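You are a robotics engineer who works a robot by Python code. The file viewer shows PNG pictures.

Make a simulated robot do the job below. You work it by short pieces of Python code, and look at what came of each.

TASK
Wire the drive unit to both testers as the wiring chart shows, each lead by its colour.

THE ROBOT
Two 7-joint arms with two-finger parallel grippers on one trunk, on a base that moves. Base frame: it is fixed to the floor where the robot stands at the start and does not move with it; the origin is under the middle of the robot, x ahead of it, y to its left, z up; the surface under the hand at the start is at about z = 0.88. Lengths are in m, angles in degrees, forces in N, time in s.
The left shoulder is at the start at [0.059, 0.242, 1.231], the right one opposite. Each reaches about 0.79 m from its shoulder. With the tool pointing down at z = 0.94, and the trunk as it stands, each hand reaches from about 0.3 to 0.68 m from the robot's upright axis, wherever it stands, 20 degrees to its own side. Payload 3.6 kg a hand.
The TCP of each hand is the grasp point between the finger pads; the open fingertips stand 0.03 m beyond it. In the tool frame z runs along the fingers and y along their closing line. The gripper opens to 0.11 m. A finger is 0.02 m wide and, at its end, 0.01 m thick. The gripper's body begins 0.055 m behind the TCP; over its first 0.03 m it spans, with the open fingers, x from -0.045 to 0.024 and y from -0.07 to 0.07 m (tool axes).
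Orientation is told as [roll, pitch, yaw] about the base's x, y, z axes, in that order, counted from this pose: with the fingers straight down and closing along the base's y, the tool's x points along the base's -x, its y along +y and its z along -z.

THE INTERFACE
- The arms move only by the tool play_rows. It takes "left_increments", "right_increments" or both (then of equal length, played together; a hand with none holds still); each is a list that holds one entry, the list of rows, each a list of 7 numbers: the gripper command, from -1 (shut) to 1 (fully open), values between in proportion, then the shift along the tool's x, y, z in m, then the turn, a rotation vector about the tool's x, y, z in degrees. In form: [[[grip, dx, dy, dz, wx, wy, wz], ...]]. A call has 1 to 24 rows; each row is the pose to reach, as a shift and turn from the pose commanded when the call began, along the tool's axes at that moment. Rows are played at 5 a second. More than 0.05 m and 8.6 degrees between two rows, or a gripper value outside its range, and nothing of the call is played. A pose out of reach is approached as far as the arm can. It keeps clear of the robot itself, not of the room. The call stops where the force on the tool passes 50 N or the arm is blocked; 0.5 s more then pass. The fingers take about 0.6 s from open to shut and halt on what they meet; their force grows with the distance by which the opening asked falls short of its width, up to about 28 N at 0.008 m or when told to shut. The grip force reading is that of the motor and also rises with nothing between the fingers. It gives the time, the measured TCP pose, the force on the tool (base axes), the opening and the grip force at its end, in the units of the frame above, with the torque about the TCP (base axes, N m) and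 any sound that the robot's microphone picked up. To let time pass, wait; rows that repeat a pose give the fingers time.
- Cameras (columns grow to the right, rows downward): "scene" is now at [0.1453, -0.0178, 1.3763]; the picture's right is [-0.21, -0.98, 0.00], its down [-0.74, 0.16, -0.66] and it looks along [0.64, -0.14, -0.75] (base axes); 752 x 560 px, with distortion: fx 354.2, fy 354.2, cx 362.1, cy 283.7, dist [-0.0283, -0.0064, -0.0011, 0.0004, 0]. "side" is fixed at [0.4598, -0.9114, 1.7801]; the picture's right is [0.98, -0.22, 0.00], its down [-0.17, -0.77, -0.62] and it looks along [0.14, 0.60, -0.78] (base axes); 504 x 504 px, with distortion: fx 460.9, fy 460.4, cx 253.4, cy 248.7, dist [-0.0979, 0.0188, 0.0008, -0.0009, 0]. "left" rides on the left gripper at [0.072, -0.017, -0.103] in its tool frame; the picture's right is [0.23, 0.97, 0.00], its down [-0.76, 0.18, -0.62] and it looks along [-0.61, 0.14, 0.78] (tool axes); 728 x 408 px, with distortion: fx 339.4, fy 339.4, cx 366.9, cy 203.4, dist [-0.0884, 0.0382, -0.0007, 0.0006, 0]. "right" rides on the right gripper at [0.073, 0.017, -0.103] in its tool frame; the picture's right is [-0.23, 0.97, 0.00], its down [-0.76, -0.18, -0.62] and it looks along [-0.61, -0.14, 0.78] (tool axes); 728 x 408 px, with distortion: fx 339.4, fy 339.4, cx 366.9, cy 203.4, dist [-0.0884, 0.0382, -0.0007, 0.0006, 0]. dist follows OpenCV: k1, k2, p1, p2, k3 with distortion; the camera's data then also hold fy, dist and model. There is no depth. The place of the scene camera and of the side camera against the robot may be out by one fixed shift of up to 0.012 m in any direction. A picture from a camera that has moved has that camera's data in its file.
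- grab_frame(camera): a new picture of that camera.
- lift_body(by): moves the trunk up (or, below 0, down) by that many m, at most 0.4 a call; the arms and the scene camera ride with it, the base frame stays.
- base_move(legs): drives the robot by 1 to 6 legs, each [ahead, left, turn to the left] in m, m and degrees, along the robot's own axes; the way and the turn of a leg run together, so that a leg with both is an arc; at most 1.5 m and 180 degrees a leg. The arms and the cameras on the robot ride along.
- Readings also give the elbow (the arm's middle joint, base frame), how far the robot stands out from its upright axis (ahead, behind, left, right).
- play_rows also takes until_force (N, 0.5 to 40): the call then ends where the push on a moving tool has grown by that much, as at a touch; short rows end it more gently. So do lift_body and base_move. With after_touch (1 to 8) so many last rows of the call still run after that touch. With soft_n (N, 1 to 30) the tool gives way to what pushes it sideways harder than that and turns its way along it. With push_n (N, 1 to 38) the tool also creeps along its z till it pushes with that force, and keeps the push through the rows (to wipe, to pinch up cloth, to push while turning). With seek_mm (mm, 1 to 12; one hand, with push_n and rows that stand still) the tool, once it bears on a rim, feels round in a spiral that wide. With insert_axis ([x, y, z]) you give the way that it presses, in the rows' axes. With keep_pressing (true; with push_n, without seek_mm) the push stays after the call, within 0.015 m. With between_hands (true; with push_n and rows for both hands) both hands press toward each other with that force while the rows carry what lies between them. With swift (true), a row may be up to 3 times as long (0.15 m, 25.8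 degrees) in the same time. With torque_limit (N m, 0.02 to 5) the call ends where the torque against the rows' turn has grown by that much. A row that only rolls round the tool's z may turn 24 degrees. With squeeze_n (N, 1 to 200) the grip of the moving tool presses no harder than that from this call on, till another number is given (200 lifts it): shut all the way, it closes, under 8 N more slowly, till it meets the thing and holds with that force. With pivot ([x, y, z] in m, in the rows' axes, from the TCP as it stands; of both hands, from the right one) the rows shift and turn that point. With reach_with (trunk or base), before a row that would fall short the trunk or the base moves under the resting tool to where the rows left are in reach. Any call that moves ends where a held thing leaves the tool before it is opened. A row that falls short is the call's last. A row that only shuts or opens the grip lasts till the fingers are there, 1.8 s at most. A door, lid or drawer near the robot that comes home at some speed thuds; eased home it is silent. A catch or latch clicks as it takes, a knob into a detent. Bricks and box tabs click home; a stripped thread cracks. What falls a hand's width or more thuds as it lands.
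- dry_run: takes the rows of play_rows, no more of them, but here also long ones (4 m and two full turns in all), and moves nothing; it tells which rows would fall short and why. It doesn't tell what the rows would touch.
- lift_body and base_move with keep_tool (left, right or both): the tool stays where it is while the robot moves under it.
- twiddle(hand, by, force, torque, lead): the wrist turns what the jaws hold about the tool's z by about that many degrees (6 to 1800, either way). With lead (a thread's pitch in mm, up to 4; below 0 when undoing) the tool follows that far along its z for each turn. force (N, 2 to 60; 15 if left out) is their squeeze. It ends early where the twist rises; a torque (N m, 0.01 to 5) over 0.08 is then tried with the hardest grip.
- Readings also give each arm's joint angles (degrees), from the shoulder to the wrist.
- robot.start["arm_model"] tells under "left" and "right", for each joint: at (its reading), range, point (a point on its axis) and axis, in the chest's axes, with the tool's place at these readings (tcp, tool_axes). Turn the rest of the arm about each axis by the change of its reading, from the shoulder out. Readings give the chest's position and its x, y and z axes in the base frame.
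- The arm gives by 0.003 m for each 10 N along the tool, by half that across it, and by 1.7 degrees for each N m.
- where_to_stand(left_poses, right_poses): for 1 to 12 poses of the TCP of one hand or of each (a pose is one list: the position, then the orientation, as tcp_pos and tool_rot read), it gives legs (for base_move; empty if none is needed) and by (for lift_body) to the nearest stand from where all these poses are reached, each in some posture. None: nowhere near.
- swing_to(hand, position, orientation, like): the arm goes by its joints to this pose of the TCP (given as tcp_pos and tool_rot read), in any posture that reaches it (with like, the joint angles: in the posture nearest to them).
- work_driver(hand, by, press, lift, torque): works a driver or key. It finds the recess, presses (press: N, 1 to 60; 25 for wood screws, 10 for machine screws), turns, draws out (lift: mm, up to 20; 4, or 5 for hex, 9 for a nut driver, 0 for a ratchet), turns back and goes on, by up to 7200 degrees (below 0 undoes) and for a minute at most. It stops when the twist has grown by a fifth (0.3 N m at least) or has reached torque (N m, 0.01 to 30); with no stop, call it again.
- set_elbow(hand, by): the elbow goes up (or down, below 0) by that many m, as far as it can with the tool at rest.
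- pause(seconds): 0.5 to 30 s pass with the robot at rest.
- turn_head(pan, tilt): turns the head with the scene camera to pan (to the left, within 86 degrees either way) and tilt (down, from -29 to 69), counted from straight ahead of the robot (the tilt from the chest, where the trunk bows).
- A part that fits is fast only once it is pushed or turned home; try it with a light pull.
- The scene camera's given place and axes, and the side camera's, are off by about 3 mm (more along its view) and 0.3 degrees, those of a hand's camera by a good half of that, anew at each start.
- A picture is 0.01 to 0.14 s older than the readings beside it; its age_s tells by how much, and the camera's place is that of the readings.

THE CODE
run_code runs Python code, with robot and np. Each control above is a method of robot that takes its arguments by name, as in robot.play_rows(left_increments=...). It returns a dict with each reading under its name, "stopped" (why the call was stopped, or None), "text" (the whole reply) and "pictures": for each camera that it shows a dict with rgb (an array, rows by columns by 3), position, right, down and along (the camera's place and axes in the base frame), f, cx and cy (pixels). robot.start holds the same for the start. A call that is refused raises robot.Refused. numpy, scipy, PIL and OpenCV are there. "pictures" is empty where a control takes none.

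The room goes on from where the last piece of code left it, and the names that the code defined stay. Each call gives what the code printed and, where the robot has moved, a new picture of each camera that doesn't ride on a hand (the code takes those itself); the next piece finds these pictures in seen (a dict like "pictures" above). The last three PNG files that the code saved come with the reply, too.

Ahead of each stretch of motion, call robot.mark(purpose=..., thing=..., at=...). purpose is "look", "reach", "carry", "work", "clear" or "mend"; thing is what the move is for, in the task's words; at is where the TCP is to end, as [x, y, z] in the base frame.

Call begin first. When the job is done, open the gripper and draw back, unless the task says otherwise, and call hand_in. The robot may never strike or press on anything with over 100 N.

Request:
begin()

```text
The code runs in /workdir/runs/start0.
time_s: 0.0
left_tcp_pos: [0.5244, 0.2025, 1.2712]
left_tool_rot: [0.1, 0.0, 0.0]
left_ft_force: [-0.2, 0.2, 0.4]
left_wrist_torque: [-0.01, 0.0, 0.01]
left_gripper_width: 0.1098
left_grasp_force: 0.1
left_joint angles: [128.3, 29.4, -100.1, 71.9, 162.7, -131.4, 91.1]
left_elbow: [0.3034, 0.3714, 1.3775]
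right_tcp_pos: [0.3091, -0.1603, 1.3216]
right_tool_rot: [0.0, 0.1, 0.0]
right_ft_force: [-0.3, -0.3, -0.3]
right_wrist_torque: [-0.02, 0.0, -0.01]
right_gripper_width: 0.11
right_grasp_force: 0.0
right_joint angles: [136.6, 40.2, -80.4, 112.1, -98.9, 138.8, -151.0]
right_elbow: [0.2497, -0.4191, 1.4003]
trunk travel left (down, up): [-0.347, 0.416]
robot x, y, heading: [0.0018, 0.0005, 0.0]
stands out: [0.576, 0.27, 0.442, 0.487]
chest position: [0.0402, -0.0002, 1.2331]
chest axes: [[0.994, 0.0, -0.1093], [0.0, 1.0, 0.0], [0.1093, 0.0, 0.994]]
head pan, tilt: [-12.0, 48.8]
at 0 s; pictures: scene, side
```

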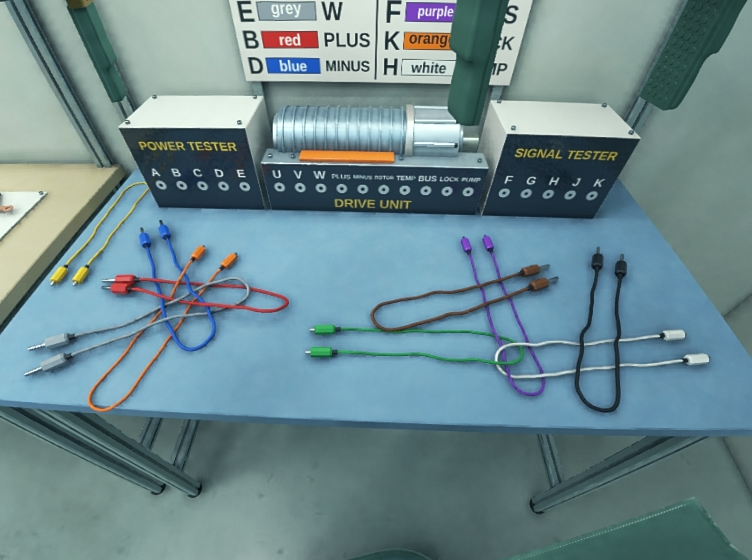

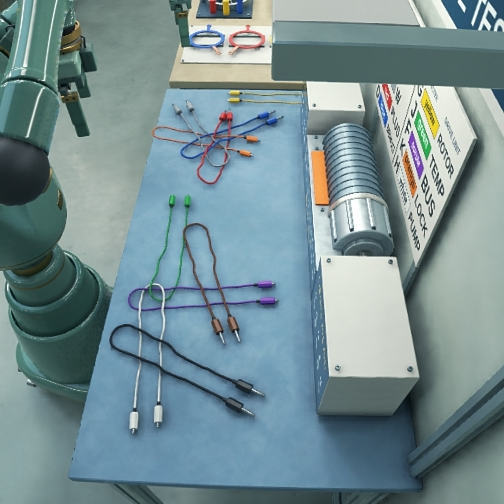

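```python
import numpy as np, cv2, json
from PIL import Image
print(robot.start.keys())
print(robot.start["text"] if "text" in robot.start else "")
for k,v in robot.start["pictures"].items():
    print(k, {a:(b if a!='rgb' else b.shape) for a,b in v.items()})
print(robot.start["arm_model"])
P0={}
for c in ["scene","side","left","right"]:
    r=robot.grab_frame(camera=c)
    P0[c]=r["pictures"][c]
    print(c,{a:(b if a!='rgb' else b.shape) for a,b in P0[c].items()})
Image.fromarray(P0["left"]["rgb"]).save("l.png")
Image.fromarray(P0["right"]["rgb"]).save("r.png")
Image.fromarray(P0["scene"]["rgb"]).resize((1504,1120),Image.LANCZOS).save("s.png")
```

```text
dict_keys(['stopped', 'text', 'time_s', 'left_tcp_pos', 'left_tool_rot', 'left_ft_force', 'left_wrist_torque', 'left_gripper_width', 'left_grasp_force', 'left_joint angles', 'left_elbow', 'right_tcp_pos', 'right_tool_rot', 'right_ft_force', 'right_wrist_torque', 'right_gripper_width', 'right_grasp_force', 'right_joint angles', 'right_elbow', 'trunk travel left (down, up)', 'robot x, y, heading', 'stands out', 'chest position', 'chest axes', 'head pan, tilt', 'pictures', 'arm_model'])
time_s: 0.0
left_tcp_pos: [0.5244, 0.2025, 1.2712]
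left_tool_rot: [0.1, 0.0, 0.0]
left_ft_force: [-0.2, 0.2, 0.4]
left_wrist_torque: [-0.01, 0.0, 0.01]
left_gripper_width: 0.1098
left_grasp_force: 0.1
left_joint angles: [128.3, 29.4, -100.1, 71.9, 162.7, -131.4, 91.1]
left_elbow: [0.3034, 0.3714, 1.3775]
right_tcp_pos: [0.3091, -0.1603, 1.3216]
right_tool_rot: [0.0, 0.1, 0.0]
right_ft_force: [-0.3, -0.3, -0.3]
right_wrist_torque: [-0.02, 0.0, -0.01]
right_gripper_width: 0.11
right_grasp_force: 0.0
right_joint angles: [136.6, 40.2, -80.4, 112.1, -98.9, 138.8, -151.0]
right_elbow: [0.2497, -0.4191, 1.4003]
trunk travel left (down, up): [-0.347, 0.416]
robot x, y, heading: [0.0018, 0.0005, 0.0]
stands out: [0.576, 0.27, 0.442, 0.487]
chest position: [0.0402, -0.0002, 1.2331]
chest axes: [[0.994, 0.0, -0.1093], [0.0, 1.0, 0.0], [0.1093, 0.0, 0.994]]
head pan, tilt: [-12.0, 48.8]
scene {'position': array([ 0.1453, -0.0178,  1.3763]), 'right': array([-2.075e-01, -9.782e-01,  1.000e-04]), 'down': array([-0.7367,  0.1562, -0.6579]), 'along': array([ 0.6436, -0.1366, -0.7531]), 'f': 354.2, 'cx': 362.1, 'cy': 283.7, 'fy': 354.2, 'dist': array([-0.0283, -0.0064, -0.0011,  0.0004,  0.    ]), 'model': 'radial', 'age_s': 0.037, 'rgb': (560, 752, 3)}
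right {'position': array([ 0.2366, -0.1423,  1.4232]), 'right': array([ 0.2259,  0.9742, -0.0014]), 'down': array([ 0.762 , -0.1758,  0.6232]), 'along': array([ 0.6069, -0.1419, -0.782 ]), 'f': 339.4, 'cx': 366.9, 'cy': 203.4, 'fy': 339.4, 'dist': array([-0.0884,  0.0382, -0.0007,  0.0006,  0.    ]), 'model': 'radial', 'age_s': 0.054, 'rgb': (408, 728, 3)}
left {'position': array([0.4518, 0.1853, 1.3746]), 'right': array([-2.272e-01,  9.739e-01,  4.000e-04]), 'down': array([0.762 , 0.1776, 0.6228]), 'along': array([ 0.6064,  0.1418, -0.7824]), 'f': 339.4, 'cx': 366.9, 'cy': 203.4, 'fy': 339.4, 'dist': array([-0.0884,  0.0382, -0.0007,  0.0006,  0.    ]), 'model': 'radial', 'age_s': 0.029, 'rgb': (408, 728, 3)}
side {'position': array([ 0.4598, -0.9114,  1.7801]), 'right': array([ 0.9759, -0.2184,  0.    ]), 'down': array([-0.1714, -0.7658, -0.6198]), 'along': array([ 0.1354,  0.6048, -0.7848]), 'f': 460.9, 'cx': 253.4, 'cy': 248.7, 'fy': 460.4, 'dist': array([-0.0979,  0.0188,  0.0008, -0.0009,  0.    ]), 'model': 'radial', 'age_s': 0.059, 'rgb': (504, 504, 3)}
{'left': {'at': [128.3, 29.45, -100.1, 71.93, 162.68, -131.43, 91.11], 'range': [[-66.0, 170.0], [-23.0, 147.0], [-147.0, 147.0], [2.0, 144.0], [-164.0, 164.0], [-164.0, 164.0], [-172.0, 172.0]], 'point': [[0.0194, 0.1737, 0.0002], [0.0194, 0.2417, 0.0002], [0.0833, 0.2877, 0.0508], [0.2467, 0.3701, 0.1735], [0.3236, 0.3304, 0.2166], [0.456, 0.2007, 0.2797], [0.462, 0.2007, 0.2251]], 'axis': [[0.0, -1.0, 0.0], [-0.6202, 0.0, 0.7845], [-0.6831, -0.4916, -0.5401], [0.543, 0.1527, -0.8258], [-0.6762, 0.6625, -0.3221], [-0.9154, 0.0161, 0.4022], [-0.1097, 0.0001, 0.994]], 'slides': [False, False, False, False, False, False, False], 'tcp': [0.4769, 0.2007, 0.0909], 'tool_axes': [[-0.994, -0.0007, -0.1097], [-0.0007, 1.0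, -0.0001], [0.1097, -0.0001, -0.994]]}, 'right': {'at': [136.59, 40.19, -80.37, 112.06, -98.93, 138.8, -150.99], 'range': [[-66.0, 170.0], [-23.0, 147.0], [-147.0, 147.0], [2.0, 144.0], [-164.0, 164.0], [-164.0, 164.0], [-172.0, 172.0]], 'point': [[0.0194, -0.1737, 0.0002], [0.0194, -0.2417, 0.0002], [0.0685, -0.3021, 0.0522], [0.1922, -0.4211, 0.1903], [0.2187, -0.3436, 0.2417], [0.2373, -0.1595, 0.3057], [0.2433, -0.1595, 0.251]], 'axis': [[0.0, -1.0, 0.0], [0.7268, 0.0, -0.6868], [0.5246, -0.6454, 0.5552], [-0.7907, -0.1278, 0.5987], [0.0953, 0.9403, 0.3266], [-0.3634, 0.7572, -0.5428], [0.1089, 0.0003, -0.9941]], 'slides': [False, False, False, False, False, False, False], 'tcp': [0.258, -0.1594, 0.1168], 'tool_axes': [[-0.9941, -0.0005, -0.1089], [-0.0006, 1.0, 0.0002], [0.1089, 0.0003, -0.9941]]}}
scene {'position': array([ 0.1453, -0.0178,  1.3763]), 'right': array([-2.075e-01, -9.782e-01,  1.000e-04]), 'down': array([-0.7367,  0.1562, -0.6579]), 'along': array([ 0.6436, -0.1366, -0.7531]), 'f': 354.2, 'cx': 362.1, 'cy': 283.7, 'fy': 354.2, 'dist': array([-0.0283, -0.0064, -0.0011,  0.0004,  0.    ]), 'model': 'radial', 'age_s': 0.037, 'rgb': (560, 752, 3)}
side {'position': array([ 0.4598, -0.9114,  1.7801]), 'right': array([ 0.9759, -0.2184,  0.    ]), 'down': array([-0.1714, -0.7658, -0.6198]), 'along': array([ 0.1354,  0.6048, -0.7848]), 'f': 460.9, 'cx': 253.4, 'cy': 248.7, 'fy': 460.4, 'dist': array([-0.0979,  0.0188,  0.0008, -0.0009,  0.    ]), 'model': 'radial', 'age_s': 0.059, 'rgb': (504, 504, 3)}
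left {'position': array([0.4518, 0.1853, 1.3746]), 'right': array([-2.272e-01,  9.739e-01,  4.000e-04]), 'down': array([0.762 , 0.1776, 0.6228]), 'along': array([ 0.6064,  0.1418, -0.7824]), 'f': 339.4, 'cx': 366.9, 'cy': 203.4, 'fy': 339.4, 'dist': array([-0.0884,  0.0382, -0.0007,  0.0006,  0.    ]), 'model': 'radial', 'age_s': 0.029, 'rgb': (408, 728, 3)}
right {'position': array([ 0.2366, -0.1423,  1.4232]), 'right': array([ 0.2259,  0.9742, -0.0014]), 'down': array([ 0.762 , -0.1758,  0.6232]), 'along': array([ 0.6069, -0.1419, -0.782 ]), 'f': 339.4, 'cx': 366.9, 'cy': 203.4, 'fy': 339.4, 'dist': array([-0.0884,  0.0382, -0.0007,  0.0006,  0.    ]), 'model': 'radial', 'age_s': 0.054, 'rgb': (408, 728, 3)}
at 0 s; pictures: l.png, r.png, s.png
```

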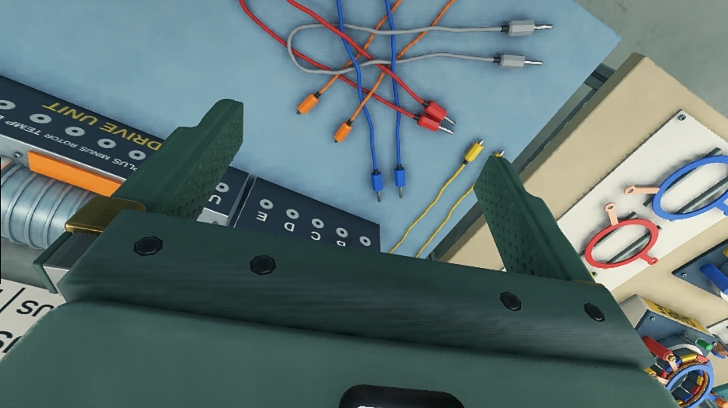

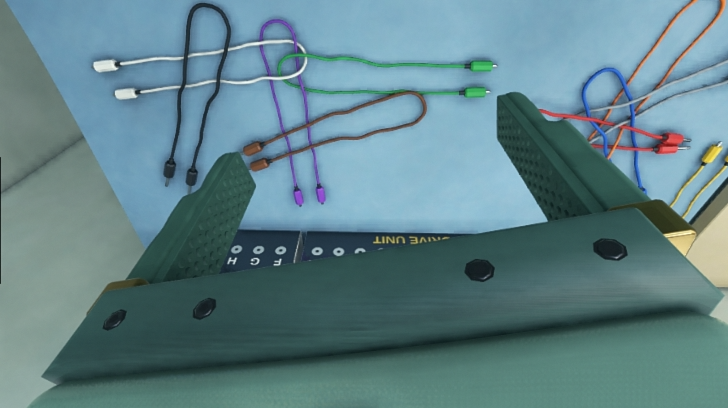

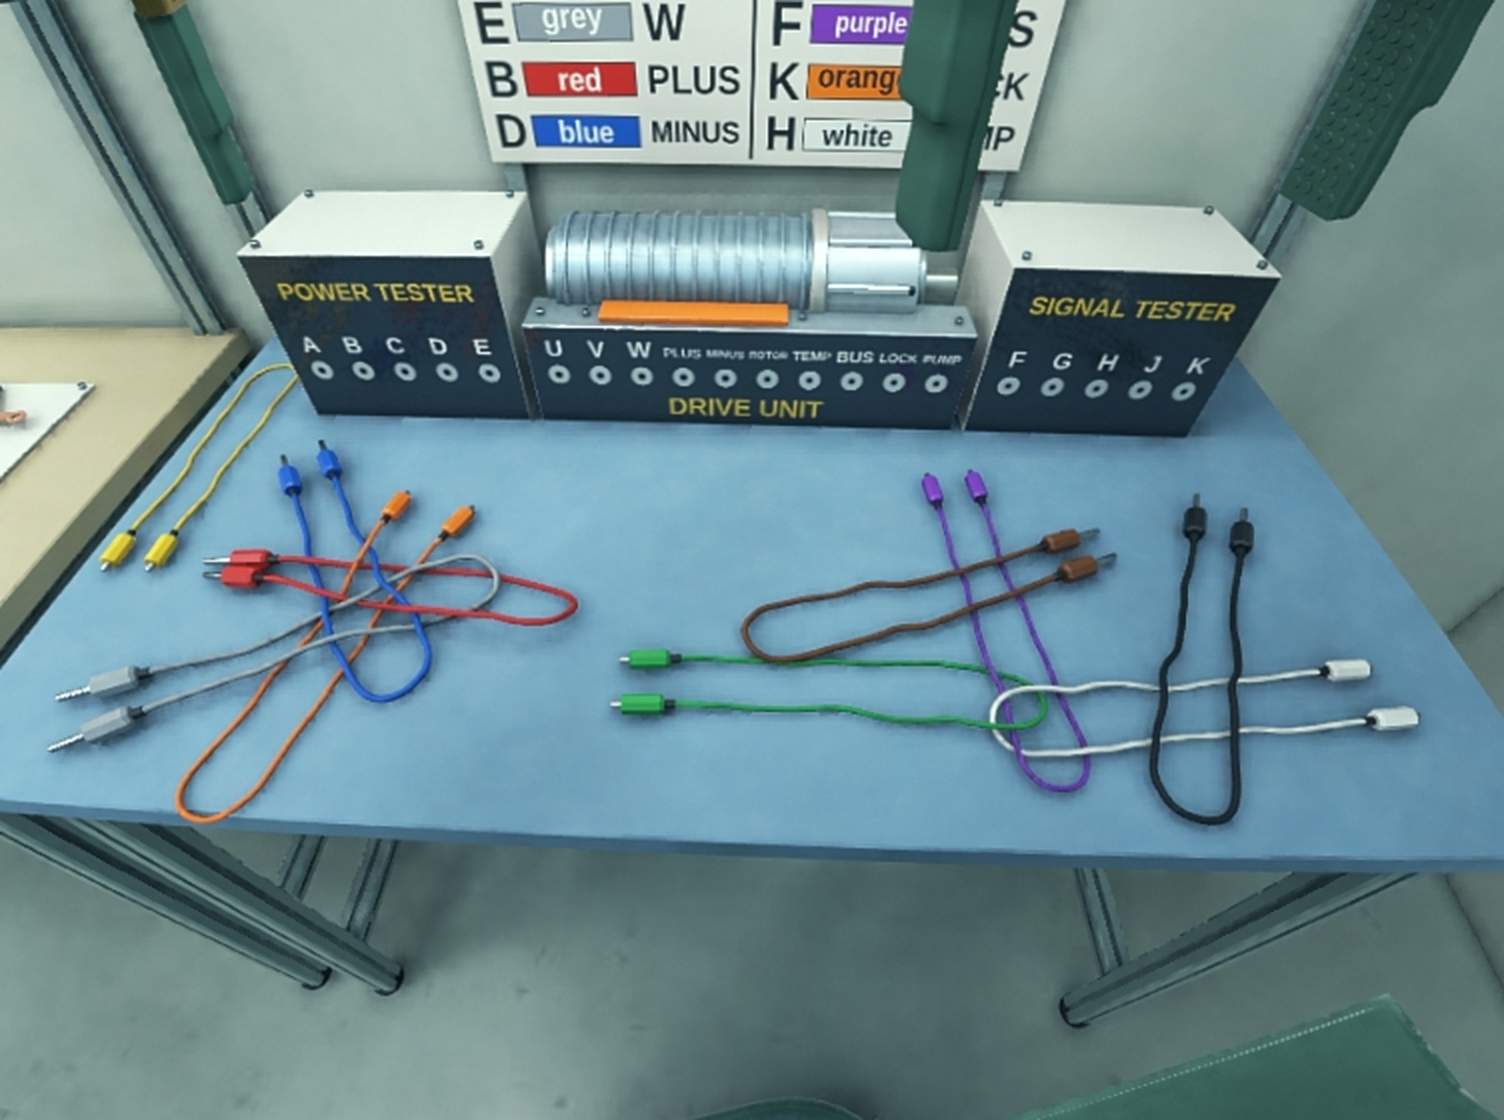

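```python
im=Image.fromarray(P0["side"]["rgb"])
im.resize((1512,1512),Image.LANCZOS).save("s.png")
im.crop((360,60,490,300)).resize((130*6,240*6),Image.LANCZOS).rotate(90,expand=True).save("c.png")
```

```text
at 0 s; pictures: s.png, c.png
```

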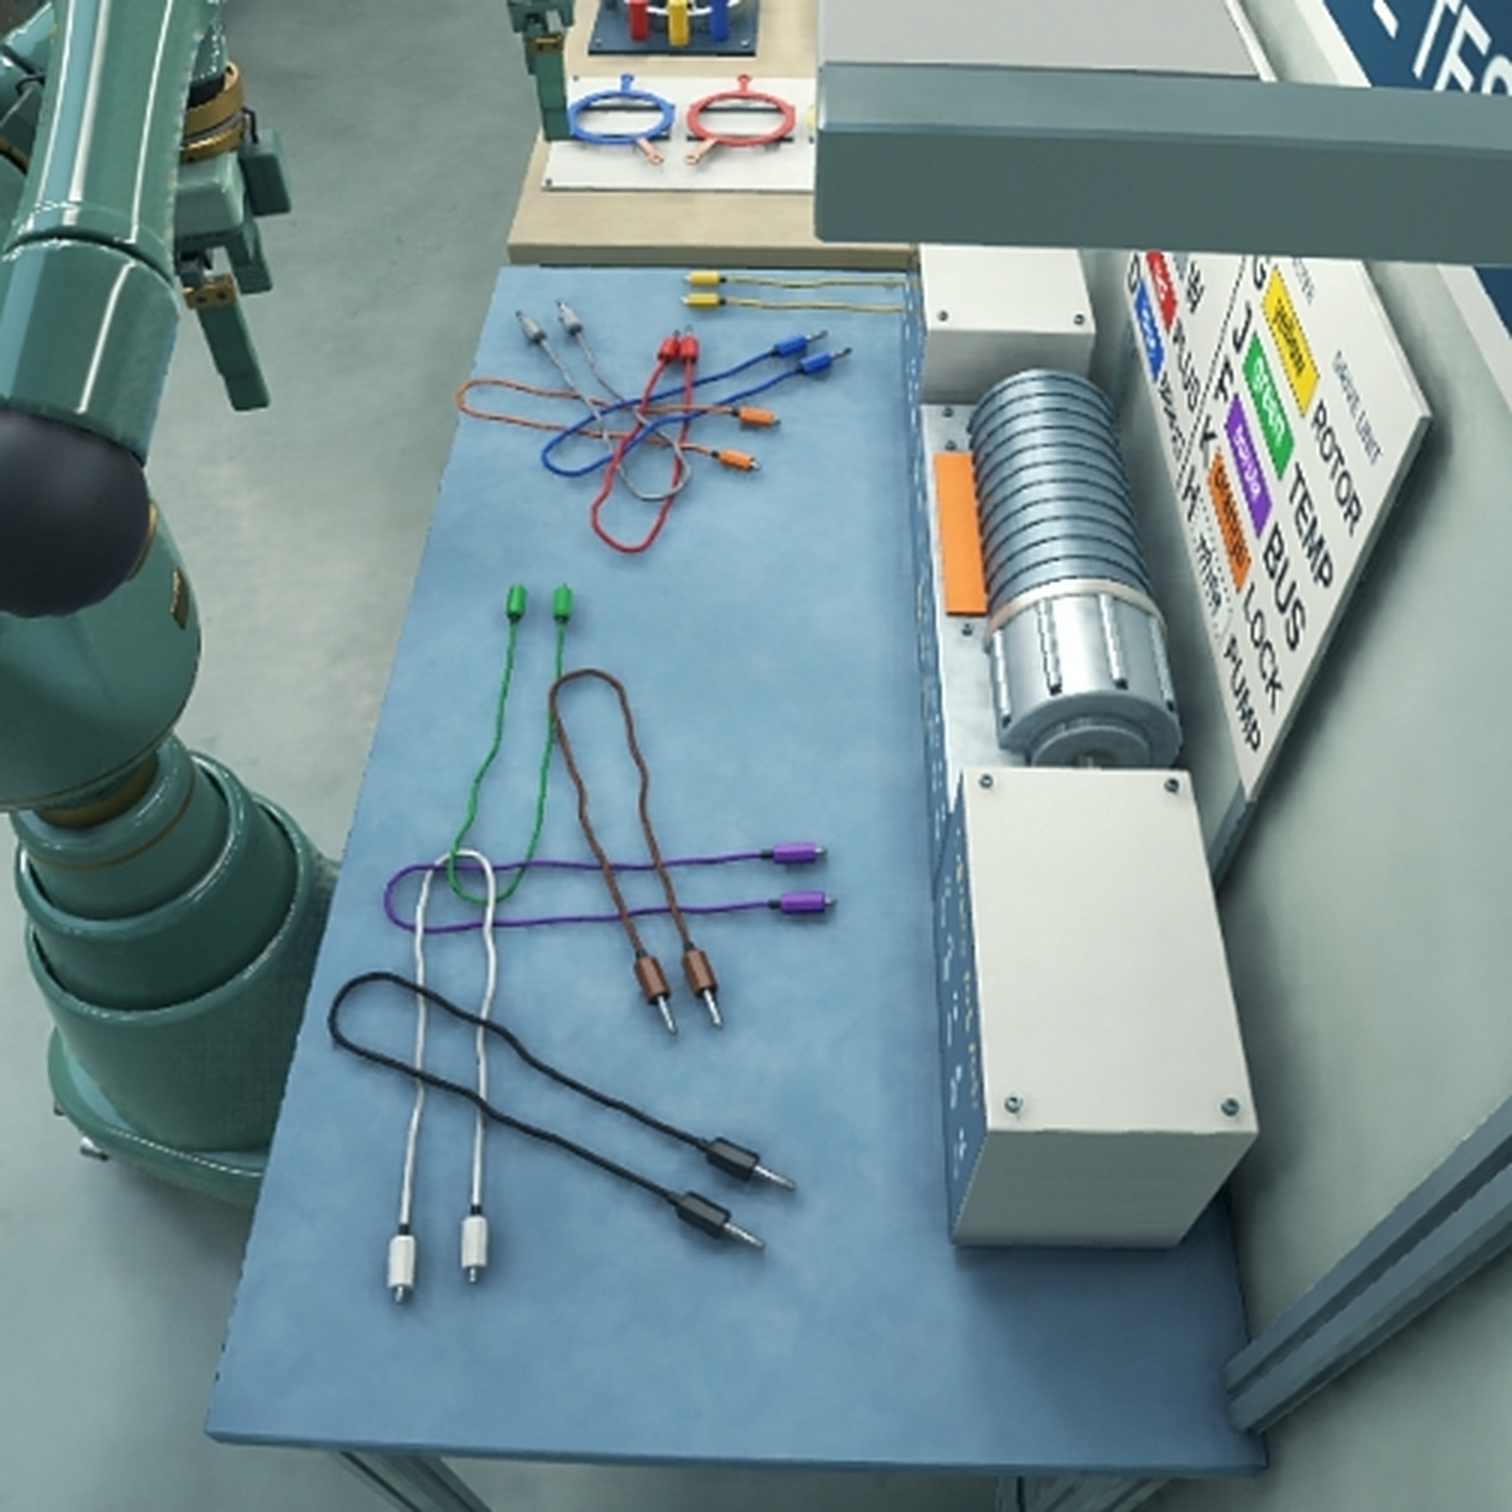

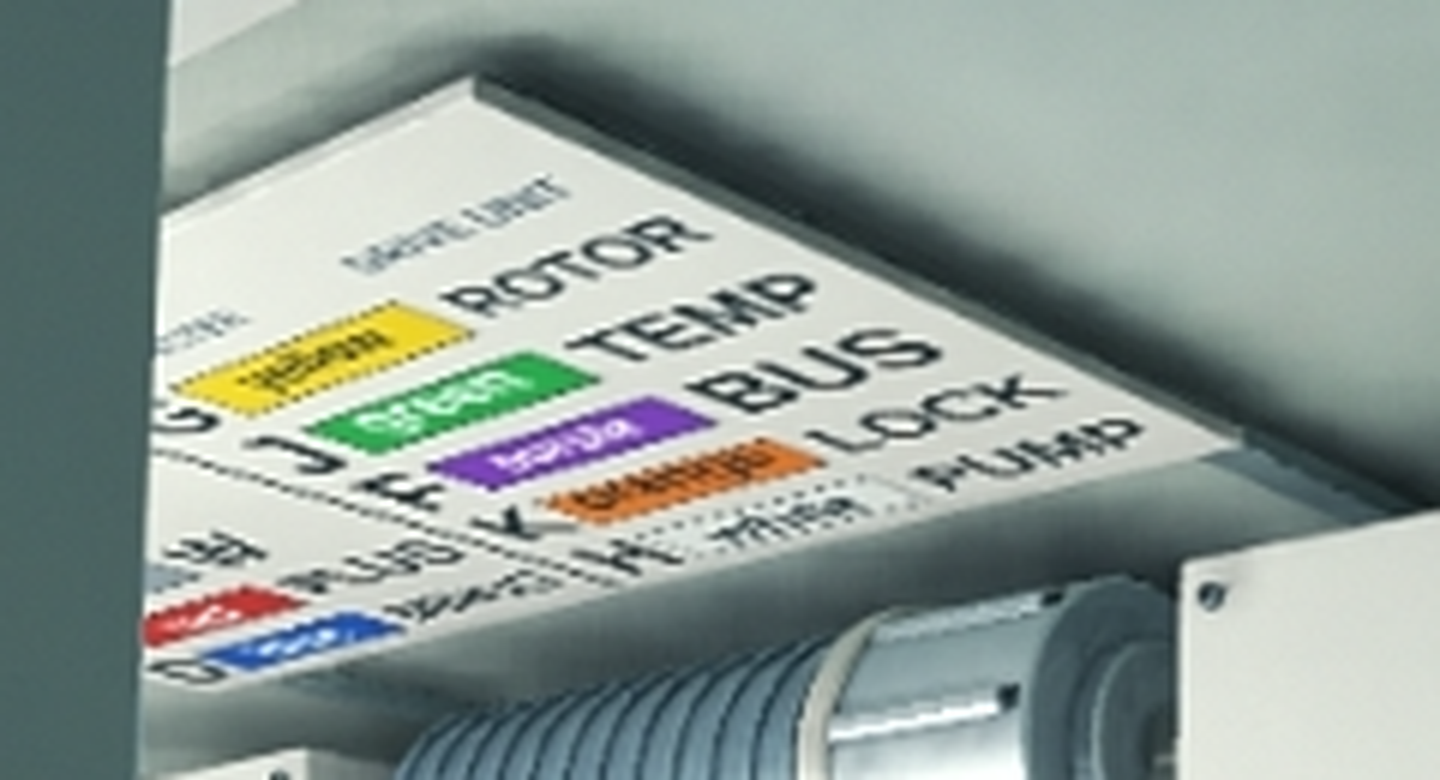

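```python
robot.mark(purpose="look", thing="wiring chart", at=[0.5244, 0.2025, 1.2712])
r=robot.turn_head(pan=-8, tilt=34)
print(r["text"])
P1=r["pictures"]["scene"] if "scene" in r["pictures"] else robot.grab_frame(camera="scene")["pictures"]["scene"]
Image.fromarray(P1["rgb"]).resize((1504,1120),Image.LANCZOS).save("s.png")
```

```text
time_s: 1.2
left_tcp_pos: [0.5243, 0.2028, 1.2715]
left_tool_rot: [0.1, 0.0, 0.0]
left_ft_force: [0.1, -0.1, 0.7]
left_wrist_torque: [-0.02, -0.02, 0.03]
left_gripper_width: 0.1098
left_grasp_force: 0.0
left_joint angles: [128.4, 29.5, -100.1, 71.9, 162.8, -131.5, 91.1]
left_elbow: [0.3034, 0.3714, 1.3775]
right_tcp_pos: [0.3089, -0.1601, 1.3211]
right_tool_rot: [0.0, 0.1, 0.0]
right_ft_force: [0.6, 0.2, -0.4]
right_wrist_torque: [0.02, -0.02, 0.04]
right_gripper_width: 0.11
right_grasp_force: 0.0
right_joint angles: [136.5, 40.2, -80.3, 112.1, -98.9, 138.7, -150.9]
right_elbow: [0.2494, -0.4217, 1.4025]
trunk travel left (down, up): [-0.347, 0.416]
robot x, y, heading: [0.0018, 0.0005, 0.0]
stands out: [0.576, 0.27, 0.442, 0.487]
chest position: [0.0401, -0.0002, 1.2331]
chest axes: [[0.994, 0.0, -0.1092], [0.0, 1.0, 0.0], [0.1092, 0.0, 0.994]]
head pan, tilt: [-8.0, 34.0]
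at 1 s; pictures: scene, side, s.png
```

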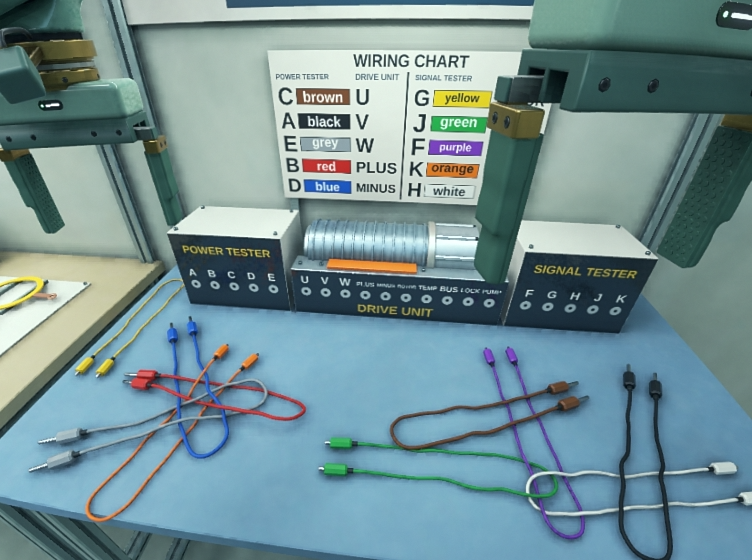

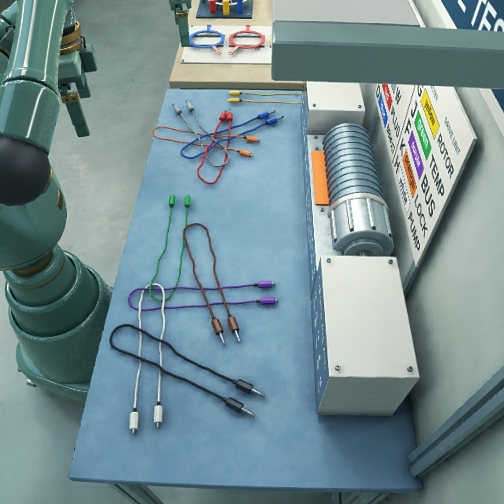

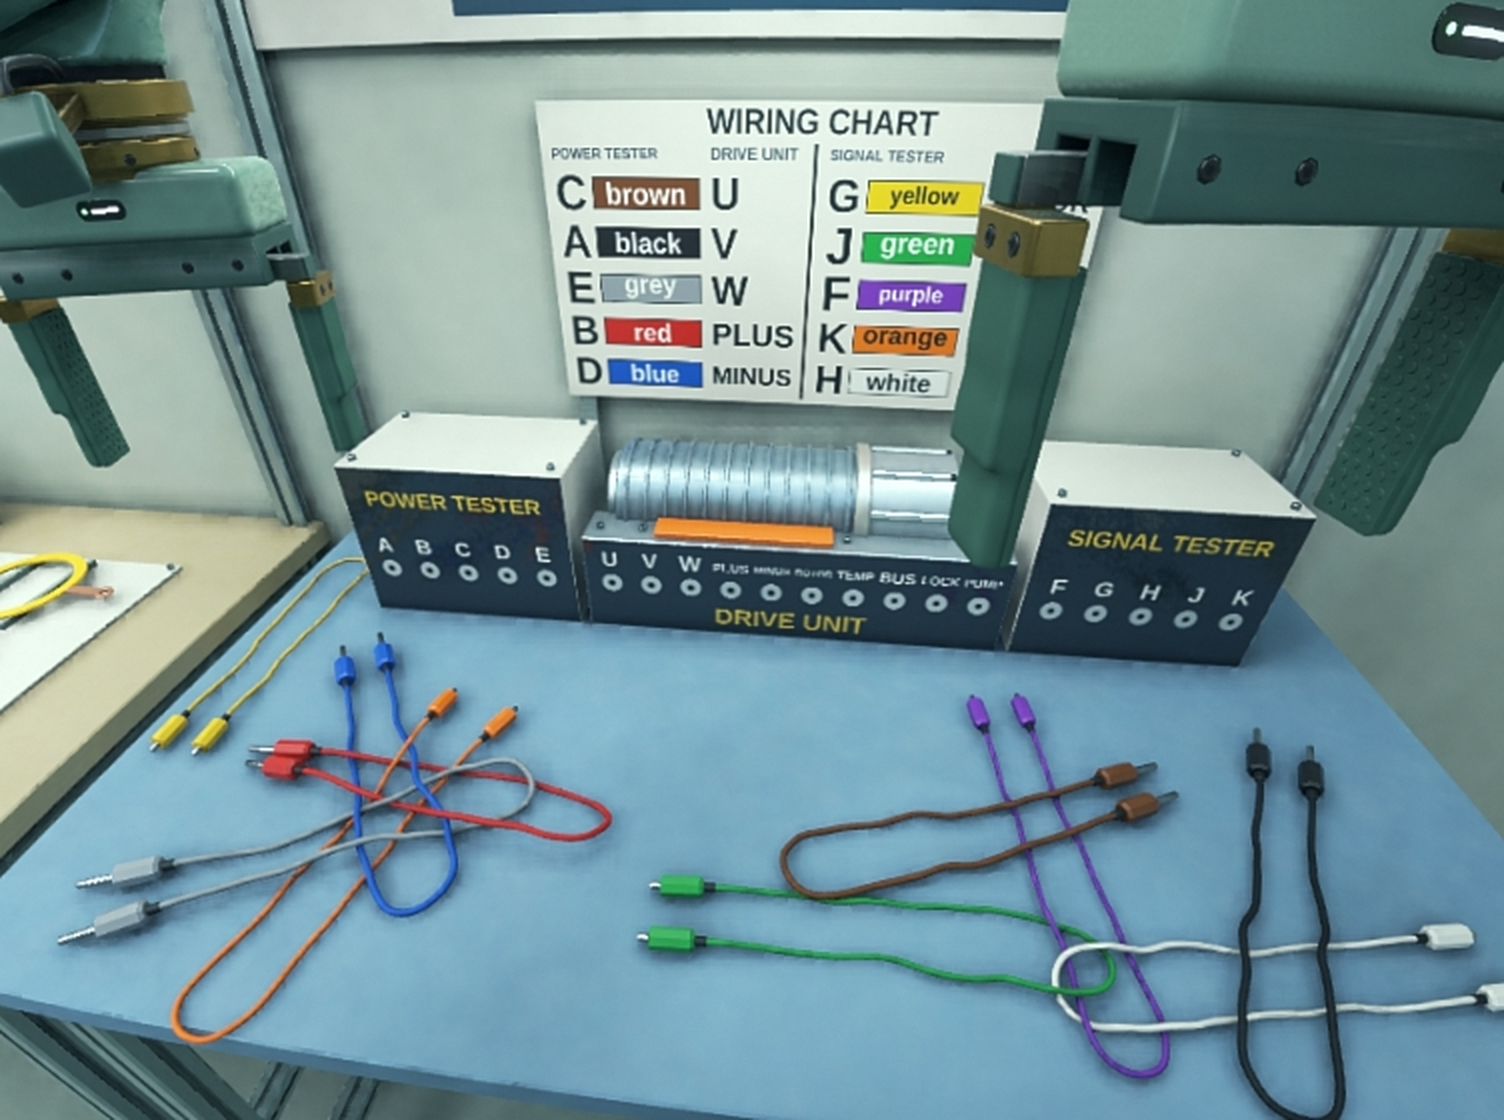

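```python
def K(p): return np.array([[p['f'],0,p['cx']],[0,p.get('fy',p['f']),p['cy']],[0,0,1.]])
def Rc(p):
    R=np.array([p['right'],p['down'],p['along']],float)
    u,s,vt=np.linalg.svd(R); return u@vt
def proj(p,X):
    X=np.atleast_2d(np.array(X,float))
    c=(X-p['position'])@Rc(p).T
    x=c[:,0]/c[:,2]; y=c[:,1]/c[:,2]
    k1,k2,p1,p2,k3=p['dist']; r2=x*x+y*y
    d=1+k1*r2+k2*r2*r2+k3*r2**3
    xd=x*d+2*p1*x*y+p2*(r2+2*x*x); yd=y*d+p1*(r2+2*y*y)+2*p2*x*y
    out=np.stack([xd*p['f']+p['cx'], yd*p.get('fy',p['f'])+p['cy']],1)
    out[c[:,2]<=0]=-1e4
    return out
def ray(p,uv):
    uv=np.array(uv,float).reshape(-1,1,2)
    n=cv2.undistortPointsIter(uv,K(p),np.array(p['dist'],float),None,None,(cv2.TERM_CRITERIA_COUNT|cv2.TERM_CRITERIA_EPS,50,1e-9)).reshape(-1,2)
    d=np.c_[n,np.ones(len(n))]@Rc(p)
    d/=np.linalg.norm(d,axis=1)[:,None]
    return d[0] if len(d)==1 else d
def onz(p,uv,z):
    d=np.atleast_2d(ray(p,uv)); t=(z-p['position'][2])/d[:,2]
    o=p['position']+d*t[:,None]
    return o[0] if len(o)==1 else o
def onplane(p,uv,p0,n):
    d=np.atleast_2d(ray(p,uv)); t=((np.array(p0)-p['position'])@n)/(d@n)
    o=p['position']+d*t[:,None]
    return o[0] if len(o)==1 else o
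def tri(obs):
    A=np.zeros((3,3));b=np.zeros(3)
    for p,uv in obs:
        d=ray(p,uv); M=np.eye(3)-np.outer(d,d); A+=M; b+=M@p['position']
    X=np.linalg.solve(A,b)
    return X,[np.round(proj(p,X)[0]-uv,1) for p,uv in obs]
def ortho(p,o,u,v,W,H,res):
    # pixel (i,j) -> o+u*i*res+v*j*res
    ii,jj=np.meshgrid(np.arange(W),np.arange(H))
    X=np.array(o)+ii.reshape(-1,1)*res*np.array(u)+jj.reshape(-1,1)*res*np.array(v)
    uv=proj(p,X).astype(np.float32).reshape(H,W,2)
    return cv2.remap(p['rgb'],uv[...,0],uv[...,1],cv2.INTER_CUBIC)
def crop(p,x0,y0,x1,y1,s,name=None,pts=None,grid=True):
    im=p['rgb'] if isinstance(p,dict) else p
    x0=max(0,int(x0));y0=max(0,int(y0));x1=min(im.shape[1],int(x1));y1=min(im.shape[0],int(y1))
    c=cv2.resize(im[y0:y1,x0:x1],None,fx=s,fy=s,interpolation=cv2.INTER_CUBIC).copy()
    if grid:
        st=10 if s>=5 else (20 if s>=3 else 50)
        for x in range((x0//st+1)*st,x1,st):
            X=int((x-x0+.5)*s); cv2.line(c,(X,0),(X,8),(255,0,0),1); cv2.putText(c,str(x),(X-12,20),0,0.4,(255,0,0),1)
        for y in range((y0//st+1)*st,y1,st):
            Y=int((y-y0+.5)*s); cv2.line(c,(0,Y),(8,Y),(255,0,0),1); cv2.putText(c,str(y),(10,Y+4),0,0.4,(255,0,0),1)
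    if pts is not None:
        for q in np.atleast_2d(pts):
            cv2.drawMarker(c,(int(round((q[0]-x0+.5)*s-.5)),int(round((q[1]-y0+.5)*s-.5))),(255,0,255),cv2.MARKER_CROSS,9,1)
    if name: Image.fromarray(c).save(name)
    return c
S=P0['scene']; D=P0['side']; L=P0['left']; R_=P0['right']
def s2(x,y): return ((x+.5)/2-.5,(y+.5)/2-.5)
def s3(x,y): return ((x+.5)/3-.5,(y+.5)/3-.5)
pairs={'green1':((648,658),(562,603)),'green2':((642,704),(517,602)),'purple1':((932,490),(797,853)),'purple2':((976,487),(803,902)),
'brown1':((1063,541),(700,970)),'brown2':((1079,570),(652,978)),'black1':((1194,522),(732,1158)),'black2':((1241,537),(702,1213)),
'white1':((1348,670),(474,1243)),'white2':((1394,718),(402,1261)),'yel1':((118,549),(703,278)),'yel2':((161,549),(703,300)),
'blue1':((289,479),(791,347)),'blue2':((329,463),(815,364)),'or1':((397,506),(755,418)),'or2':((458,521),(736,460)),
'grey1':((113,682),(569,319)),'grey2':((107,724),(532,329)),
'sig_scrFL':((1027,256),(986,781)),'sig_scrFR':((1263,265),(1013,1104)),'sig_scrBL':((996,204),(1172,786)),'sig_scrBR':((1209,211),(1231,1107)),
'pow_scrFR':((479,244),(943,317)),'pow_scrBR':((510,194),(1079,320)),'sig_botFR':((1187,436),(952,1244)),'sig_topFR':((1280,274),(988,1131)),'sig_topFL':((1014,267),(964,769)),'pow_topFR':((488,254),(926,330))}
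for k,(a,b) in pairs.items():
    X,e=tri([(S,s2(*a)),(D,s3(*b))]); print(k,np.round(X,4),e)
```

```text
green1 [ 0.476  -0.0246  0.8905] [array([0.5, 0.7]), array([ 0.3, -0.4])]
green2 [ 0.436  -0.0137  0.8891] [array([0.2, 0.3]), array([ 0.1, -0.2])]
purple1 [ 0.6184 -0.3328  0.8901] [array([0.3, 0.4]), array([ 0.3, -0.3])]
purple2 [ 0.6122 -0.3777  0.8912] [array([0.3, 0.4]), array([ 0.3, -0.3])]
brown1 [ 0.5234 -0.4218  0.896 ] [array([-0.3, -0.3]), array([-0.3,  0.3])]
brown2 [ 0.4886 -0.4193  0.8939] [array([-0.2, -0.2]), array([-0.2,  0.2])]
black1 [ 0.5189 -0.5639  0.8939] [array([0.6, 0.5]), array([ 0.6, -0.5])]
black2 [ 0.4919 -0.5966  0.8938] [array([0.5, 0.4]), array([ 0.5, -0.4])]
white1 [ 0.3425 -0.5852  0.8924] [array([-0.3, -0.3]), array([-0.3,  0.2])]
white2 [ 0.2957 -0.5877  0.8928] [array([-0.5, -0.3]), array([-0.4,  0.2])]
yel1 [0.6977 0.4522 0.8938] [array([0.9, 0.7]), array([ 0.1, -0.5])]
yel2 [0.6897 0.4107 0.8928] [array([0.9, 0.7]), array([ 0.1, -0.6])]
blue1 [0.7661 0.3059 0.8924] [array([1.4, 1.3]), array([ 0.3, -1.1])]
blue2 [0.7833 0.2688 0.8932] [array([1.1, 1.1]), array([ 0.2, -0.9])]
or1 [0.7013 0.1924 0.8932] [array([0.9, 0.9]), array([ 0.3, -0.7])]
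or2 [0.6689 0.133  0.8921] [array([0.7, 0.8]), array([ 0.3, -0.6])]
grey1 [0.5385 0.4054 0.8937] [array([0.6, 0.5]), array([ 0.1, -0.4])]
grey2 [0.4968 0.3958 0.8944] [array([0.9, 0.7]), array([ 0.2, -0.5])]
sig_scrFL [ 0.7165 -0.426   1.0765] [array([0.5, 0.7]), array([ 0.4, -0.7])]
sig_scrFR [ 0.6614 -0.6397  1.0771] [array([0.4, 0.4]), array([ 0.4, -0.5])]
sig_scrBL [ 0.834  -0.4542  1.0746] [array([0.6, 0.9]), array([ 0.6, -1. ])]
sig_scrBR [ 0.7779 -0.669   1.0768] [array([0.4, 0.4]), array([ 0.4, -0.6])]
pow_scrFR [0.8435 0.0695 1.0762] [array([1.1, 1.4]), array([ 0.2, -1.1])]
pow_scrBR [0.9596 0.0403 1.0761] [array([0.8, 1.1]), array([ 0.2, -0.9])]
sig_botFR [ 0.6459 -0.6504  0.8869] [array([0.3, 0.3]), array([ 0.4, -0.4])]
sig_topFR [ 0.6457 -0.6493  1.074 ] [array([1.1, 1.1]), array([ 1.2, -1.3])]
sig_topFL [ 0.7076 -0.4099  1.0715] [array([0.6, 0.8]), array([ 0.5, -0.8])]
pow_topFR [0.8259 0.0609 1.0725] [array([1.6, 2. ]), array([ 0.4, -1.6])]
at 1 s; pictures: none, as the robot has not moved
```

```python
th=np.radians(-14.4)
N=np.array([np.cos(th),np.sin(th),0]); U=np.array([-np.sin(th),np.cos(th),0]); Z=np.array([0,0,1.])
def b2w(a): a=np.array(a,float); return a[...,0:1]*N+a[...,1:2]*U+a[...,2:3]*Z
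def w2b(X): X=np.array(X,float); return np.stack([X@N,X@U,X@Z],-1)
for k,(a,b) in pairs.items():
    X,e=tri([(S,s2(*a)),(D,s3(*b))]); print(k,np.round(w2b(X),4))
def topview(p,z=0.89,n0=0.95,n1=0.3,u0=0.75,u1=-0.65,res=0.001,name=None):
    W=int((u0-u1)/res);H=int((n0-n1)/res)
    im=ortho(p,b2w([n0,u0,z]),-U,-N,W,H,res).copy()
    st=0.05
    for n in np.arange(np.ceil(n1/st)*st,n0,st):
        y=int(round((n0-n)/res)); cv2.line(im,(0,y),(10,y),(255,0,0),1); cv2.putText(im,"%.2f"%n,(12,y+4),0,0.4,(255,0,0),1)
        for u in np.arange(np.ceil(u1/st)*st,u0,st):
            cv2.circle(im,(int(round((u0-u)/res)),y),1,(255,255,0),-1)
    for u in np.arange(np.ceil(u1/st)*st,u0,st):
        x=int(round((u0-u)/res)); cv2.line(im,(x,0),(x,10),(255,0,0),1); cv2.putText(im,"%.2f"%u,(x-15,22),0,0.35,(255,0,0),1)
    if name: Image.fromarray(im).save(name)
    return im
topview(S,name="a.png"); topview(D,name="b.png");
crop(S,110,100,650,230,3,"c.png");
```

```text
green1 [0.4672 0.0945 0.8905]
green2 [0.4257 0.0952 0.8891]
purple1 [ 0.6817 -0.1686  0.8901]
purple2 [ 0.6869 -0.2136  0.8912]
brown1 [ 0.6119 -0.2784  0.896 ]
brown2 [ 0.5776 -0.2846  0.8939]
black1 [ 0.6428 -0.4171  0.8939]
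black2 [ 0.6248 -0.4555  0.8938]
white1 [ 0.4773 -0.4817  0.8924]
white2 [ 0.4325 -0.4957  0.8928]
yel1 [0.5634 0.6115 0.8938]
yel2 [0.5659 0.5693 0.8928]
blue1 [0.666  0.4868 0.8924]
blue2 [0.6919 0.4552 0.8932]
or1 [0.6314 0.3608 0.8932]
or2 [0.6148 0.2952 0.8921]
grey1 [0.4207 0.5266 0.8937]
grey2 [0.3828 0.5069 0.8944]
sig_scrFL [ 0.7999 -0.2344  1.0765]
sig_scrFR [ 0.7997 -0.4552  1.0771]
sig_scrBL [ 0.9208 -0.2325  1.0746]
sig_scrBR [ 0.9199 -0.4545  1.0768]
pow_scrFR [0.7997 0.277  1.0762]
pow_scrBR [0.9195 0.2777 1.0761]
sig_botFR [ 0.7873 -0.4693  0.8869]
sig_topFR [ 0.7869 -0.4683  1.074 ]
sig_topFL [ 0.7873 -0.2211  1.0715]
pow_topFR [0.7848 0.2644 1.0725]
at 1 s; pictures: a.png, b.png, c.png
```

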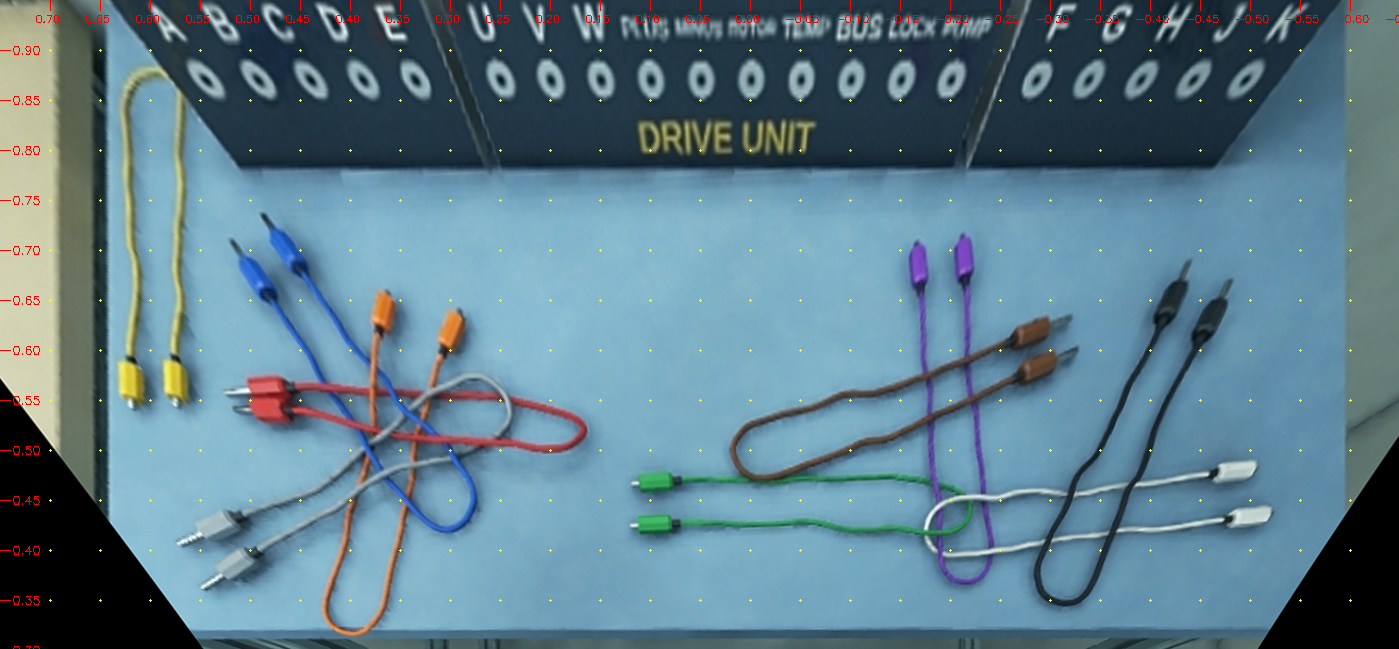

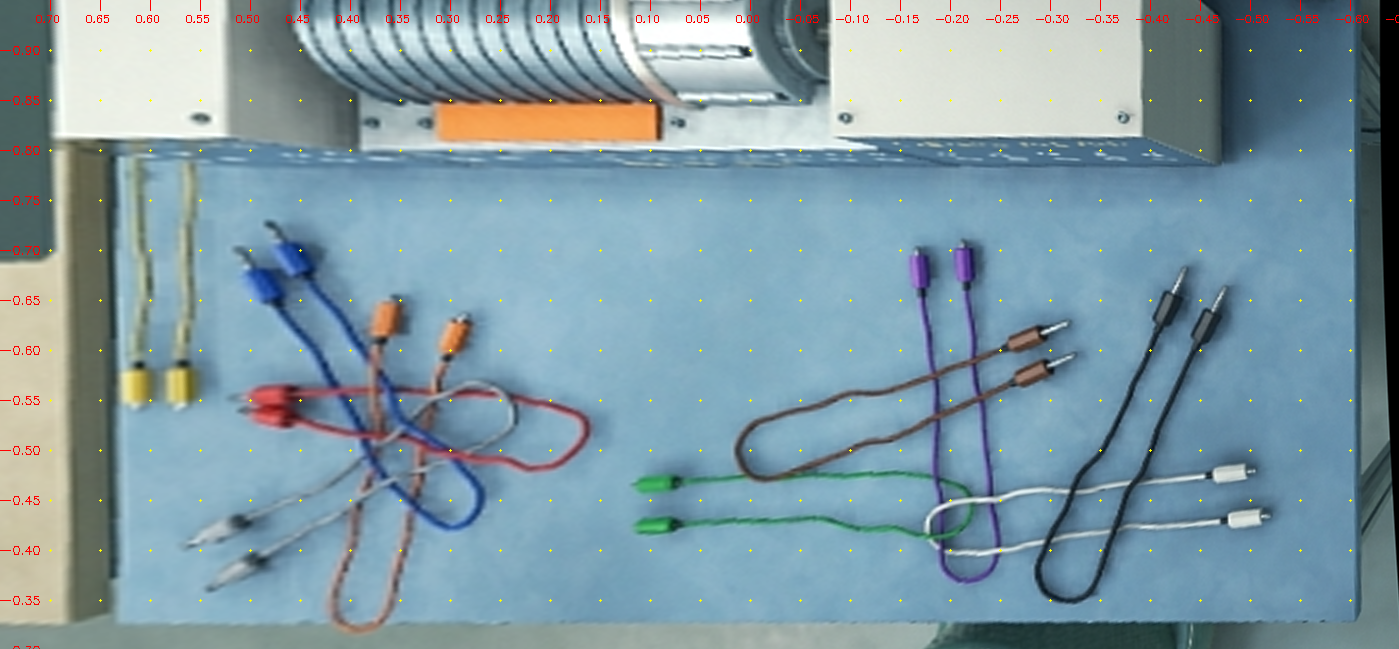

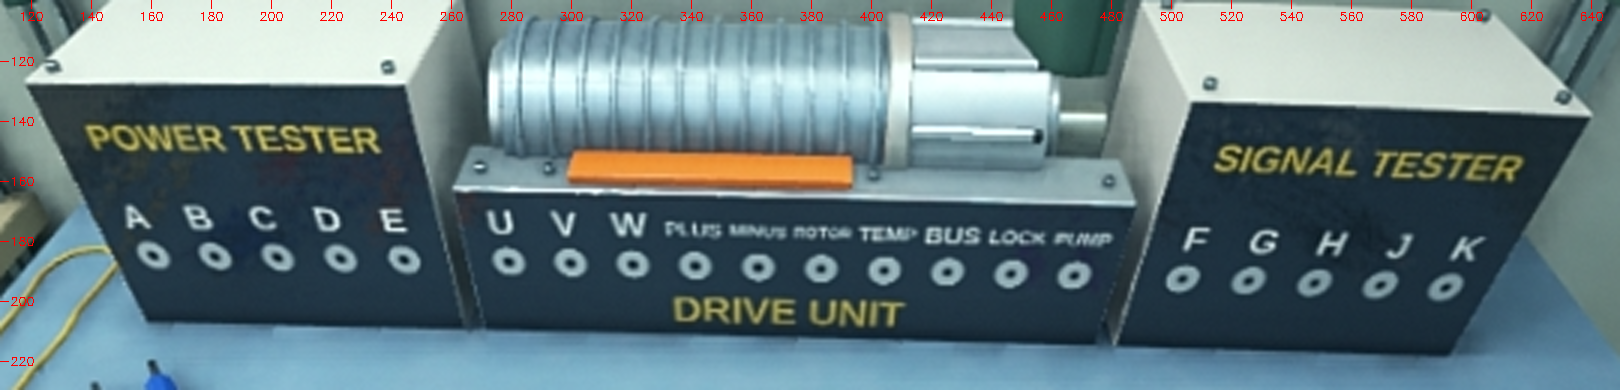

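```python
def frontview(p,n=0.785,u0=0.55,u1=-0.5,z0=1.0,z1=0.87,res=0.0007,name=None):
    W=int((u0-u1)/res);H=int((z0-z1)/res)
    im=ortho(p,b2w([n,u0,z0]),-U,-Z,W,H,res).copy()
    if name: Image.fromarray(im).save(name)
    return im
from scipy import ndimage as ndi
def sockets(p,n=0.785):
    res=0.0005
    im=frontview(p,n,res=res).astype(float).mean(2)
    yy,xx=np.mgrid[-30:31,-30:31]; rr=np.hypot(xx,yy)*res
    k=((rr>0.004)&(rr<0.0095)).astype(float); k/=k.sum(); k2=((rr>0.011)&(rr<0.015))|(rr<0.003); k=k-k2/k2.sum()
    c=cv2.filter2D(im,-1,k)
    mx=(c==ndi.maximum_filter(c,50))&(c>45)
    out=[]
    for y,x in zip(*np.nonzero(mx)):
        out.append((0.55-x*res,1.0-y*res,c[y,x]))
    return np.array(sorted(out,reverse=True))
print(np.round(sockets(S),4)); print(np.round(sockets(P1),4))
a=frontview(S); b=frontview(P1)
Image.fromarray(np.vstack([a,b])).save("a.png")
crop(L,230,0,570,220,4,"b.png"); crop(R_,80,0,510,220,3.5,"c.png");
```

```text
[[ 4.825000e-01  9.770000e-01  6.074910e+01]
 [ 4.825000e-01  9.470000e-01  9.974750e+01]
 [ 4.365000e-01  9.780000e-01  9.037340e+01]
 [ 4.360000e-01  9.475000e-01  1.040733e+02]
 [ 3.900000e-01  9.470000e-01  1.010375e+02]
 [ 3.895000e-01  9.785000e-01  8.940400e+01]
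 [ 3.440000e-01  9.785000e-01  1.129934e+02]
 [ 3.435000e-01  9.470000e-01  9.925410e+01]
 [ 2.975000e-01  9.780000e-01  8.009460e+01]
 [ 2.975000e-01  9.470000e-01  1.030379e+02]
 [ 2.225000e-01  9.785000e-01  9.048020e+01]
 [ 2.220000e-01  9.475000e-01  1.025173e+02]
 [ 1.785000e-01  9.805000e-01  6.111130e+01]
 [ 1.780000e-01  9.475000e-01  1.019027e+02]
 [ 1.340000e-01  9.775000e-01  6.701770e+01]
 [ 1.340000e-01  9.475000e-01  1.035002e+02]
 [ 9.800000e-02  9.100000e-01  5.052690e+01]
 [ 9.000000e-02  9.475000e-01  9.909790e+01]
 [ 4.550000e-02  9.470000e-01  9.939640e+01]
 [ 1.500000e-03  9.475000e-01  9.994490e+01]
 [-4.250000e-02  9.470000e-01  1.038791e+02]
 [-7.600000e-02  9.760000e-01  5.238700e+01]
 [-8.700000e-02  9.470000e-01  1.021459e+02]
 [-1.310000e-01  9.470000e-01  1.012138e+02]
 [-1.750000e-01  9.470000e-01  1.033780e+02]
 [-2.500000e-01  9.470000e-01  9.947800e+01]
 [-2.510000e-01  9.805000e-01  6.032730e+01]
 [-2.960000e-01  9.785000e-01  9.374130e+01]
 [-2.965000e-01  9.475000e-01  9.172990e+01]
 [-3.425000e-01  9.770000e-01  6.301640e+01]
 [-3.425000e-01  9.475000e-01  8.960620e+01]
 [-3.870000e-01  9.785000e-01  5.571020e+01]
 [-3.885000e-01  9.475000e-01  8.792680e+01]
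 [-4.340000e-01  9.775000e-01  4.990860e+01]
 [-4.345000e-01  9.475000e-01  8.617480e+01]]
[[ 4.835000e-01  9.760000e-01  6.498790e+01]
 [ 4.835000e-01  9.460000e-01  1.018297e+02]
 [ 4.375000e-01  9.770000e-01  9.460620e+01]
 [ 4.370000e-01  9.460000e-01  1.038227e+02]
 [ 3.910000e-01  9.460000e-01  1.030259e+02]
 [ 3.905000e-01  9.770000e-01  9.398600e+01]
 [ 3.450000e-01  9.775000e-01  1.055937e+02]
 [ 3.445000e-01  9.460000e-01  1.013310e+02]
 [ 2.980000e-01  9.765000e-01  7.989990e+01]
 [ 2.980000e-01  9.455000e-01  1.018236e+02]
 [ 2.230000e-01  9.770000e-01  8.844520e+01]
 [ 2.225000e-01  9.460000e-01  9.981150e+01]
 [ 1.785000e-01  9.795000e-01  6.222640e+01]
 [ 1.785000e-01  9.460000e-01  9.885620e+01]
 [ 1.345000e-01  9.755000e-01  7.264890e+01]
 [ 1.345000e-01  9.460000e-01  9.994570e+01]
 [ 9.800000e-02  9.085000e-01  5.542890e+01]
 [ 9.000000e-02  9.460000e-01  9.579170e+01]
 [ 4.550000e-02  9.460000e-01  9.440530e+01]
 [ 1.500000e-03  9.455000e-01  9.984240e+01]
 [-4.300000e-02  9.460000e-01  1.043843e+02]
 [-7.650000e-02  9.740000e-01  4.594880e+01]
 [-8.700000e-02  9.455000e-01  1.027097e+02]
 [-9.600000e-02  9.735000e-01  4.752630e+01]
 [-1.315000e-01  9.460000e-01  1.007641e+02]
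 [-1.755000e-01  9.460000e-01  1.012588e+02]
 [-2.510000e-01  9.460000e-01  9.532170e+01]
 [-2.520000e-01  9.790000e-01  6.460510e+01]
 [-2.970000e-01  9.770000e-01  8.805150e+01]
 [-2.975000e-01  9.455000e-01  9.293960e+01]
 [-3.435000e-01  9.755000e-01  6.542470e+01]
 [-3.435000e-01  9.455000e-01  8.659390e+01]
 [-3.880000e-01  9.775000e-01  5.661190e+01]
 [-3.895000e-01  9.460000e-01  8.362830e+01]
 [-4.355000e-01  9.765000e-01  4.730630e+01]
 [-4.360000e-01  9.460000e-01  8.676150e+01]]
at 1 s; pictures: a.png, b.png, c.png
```

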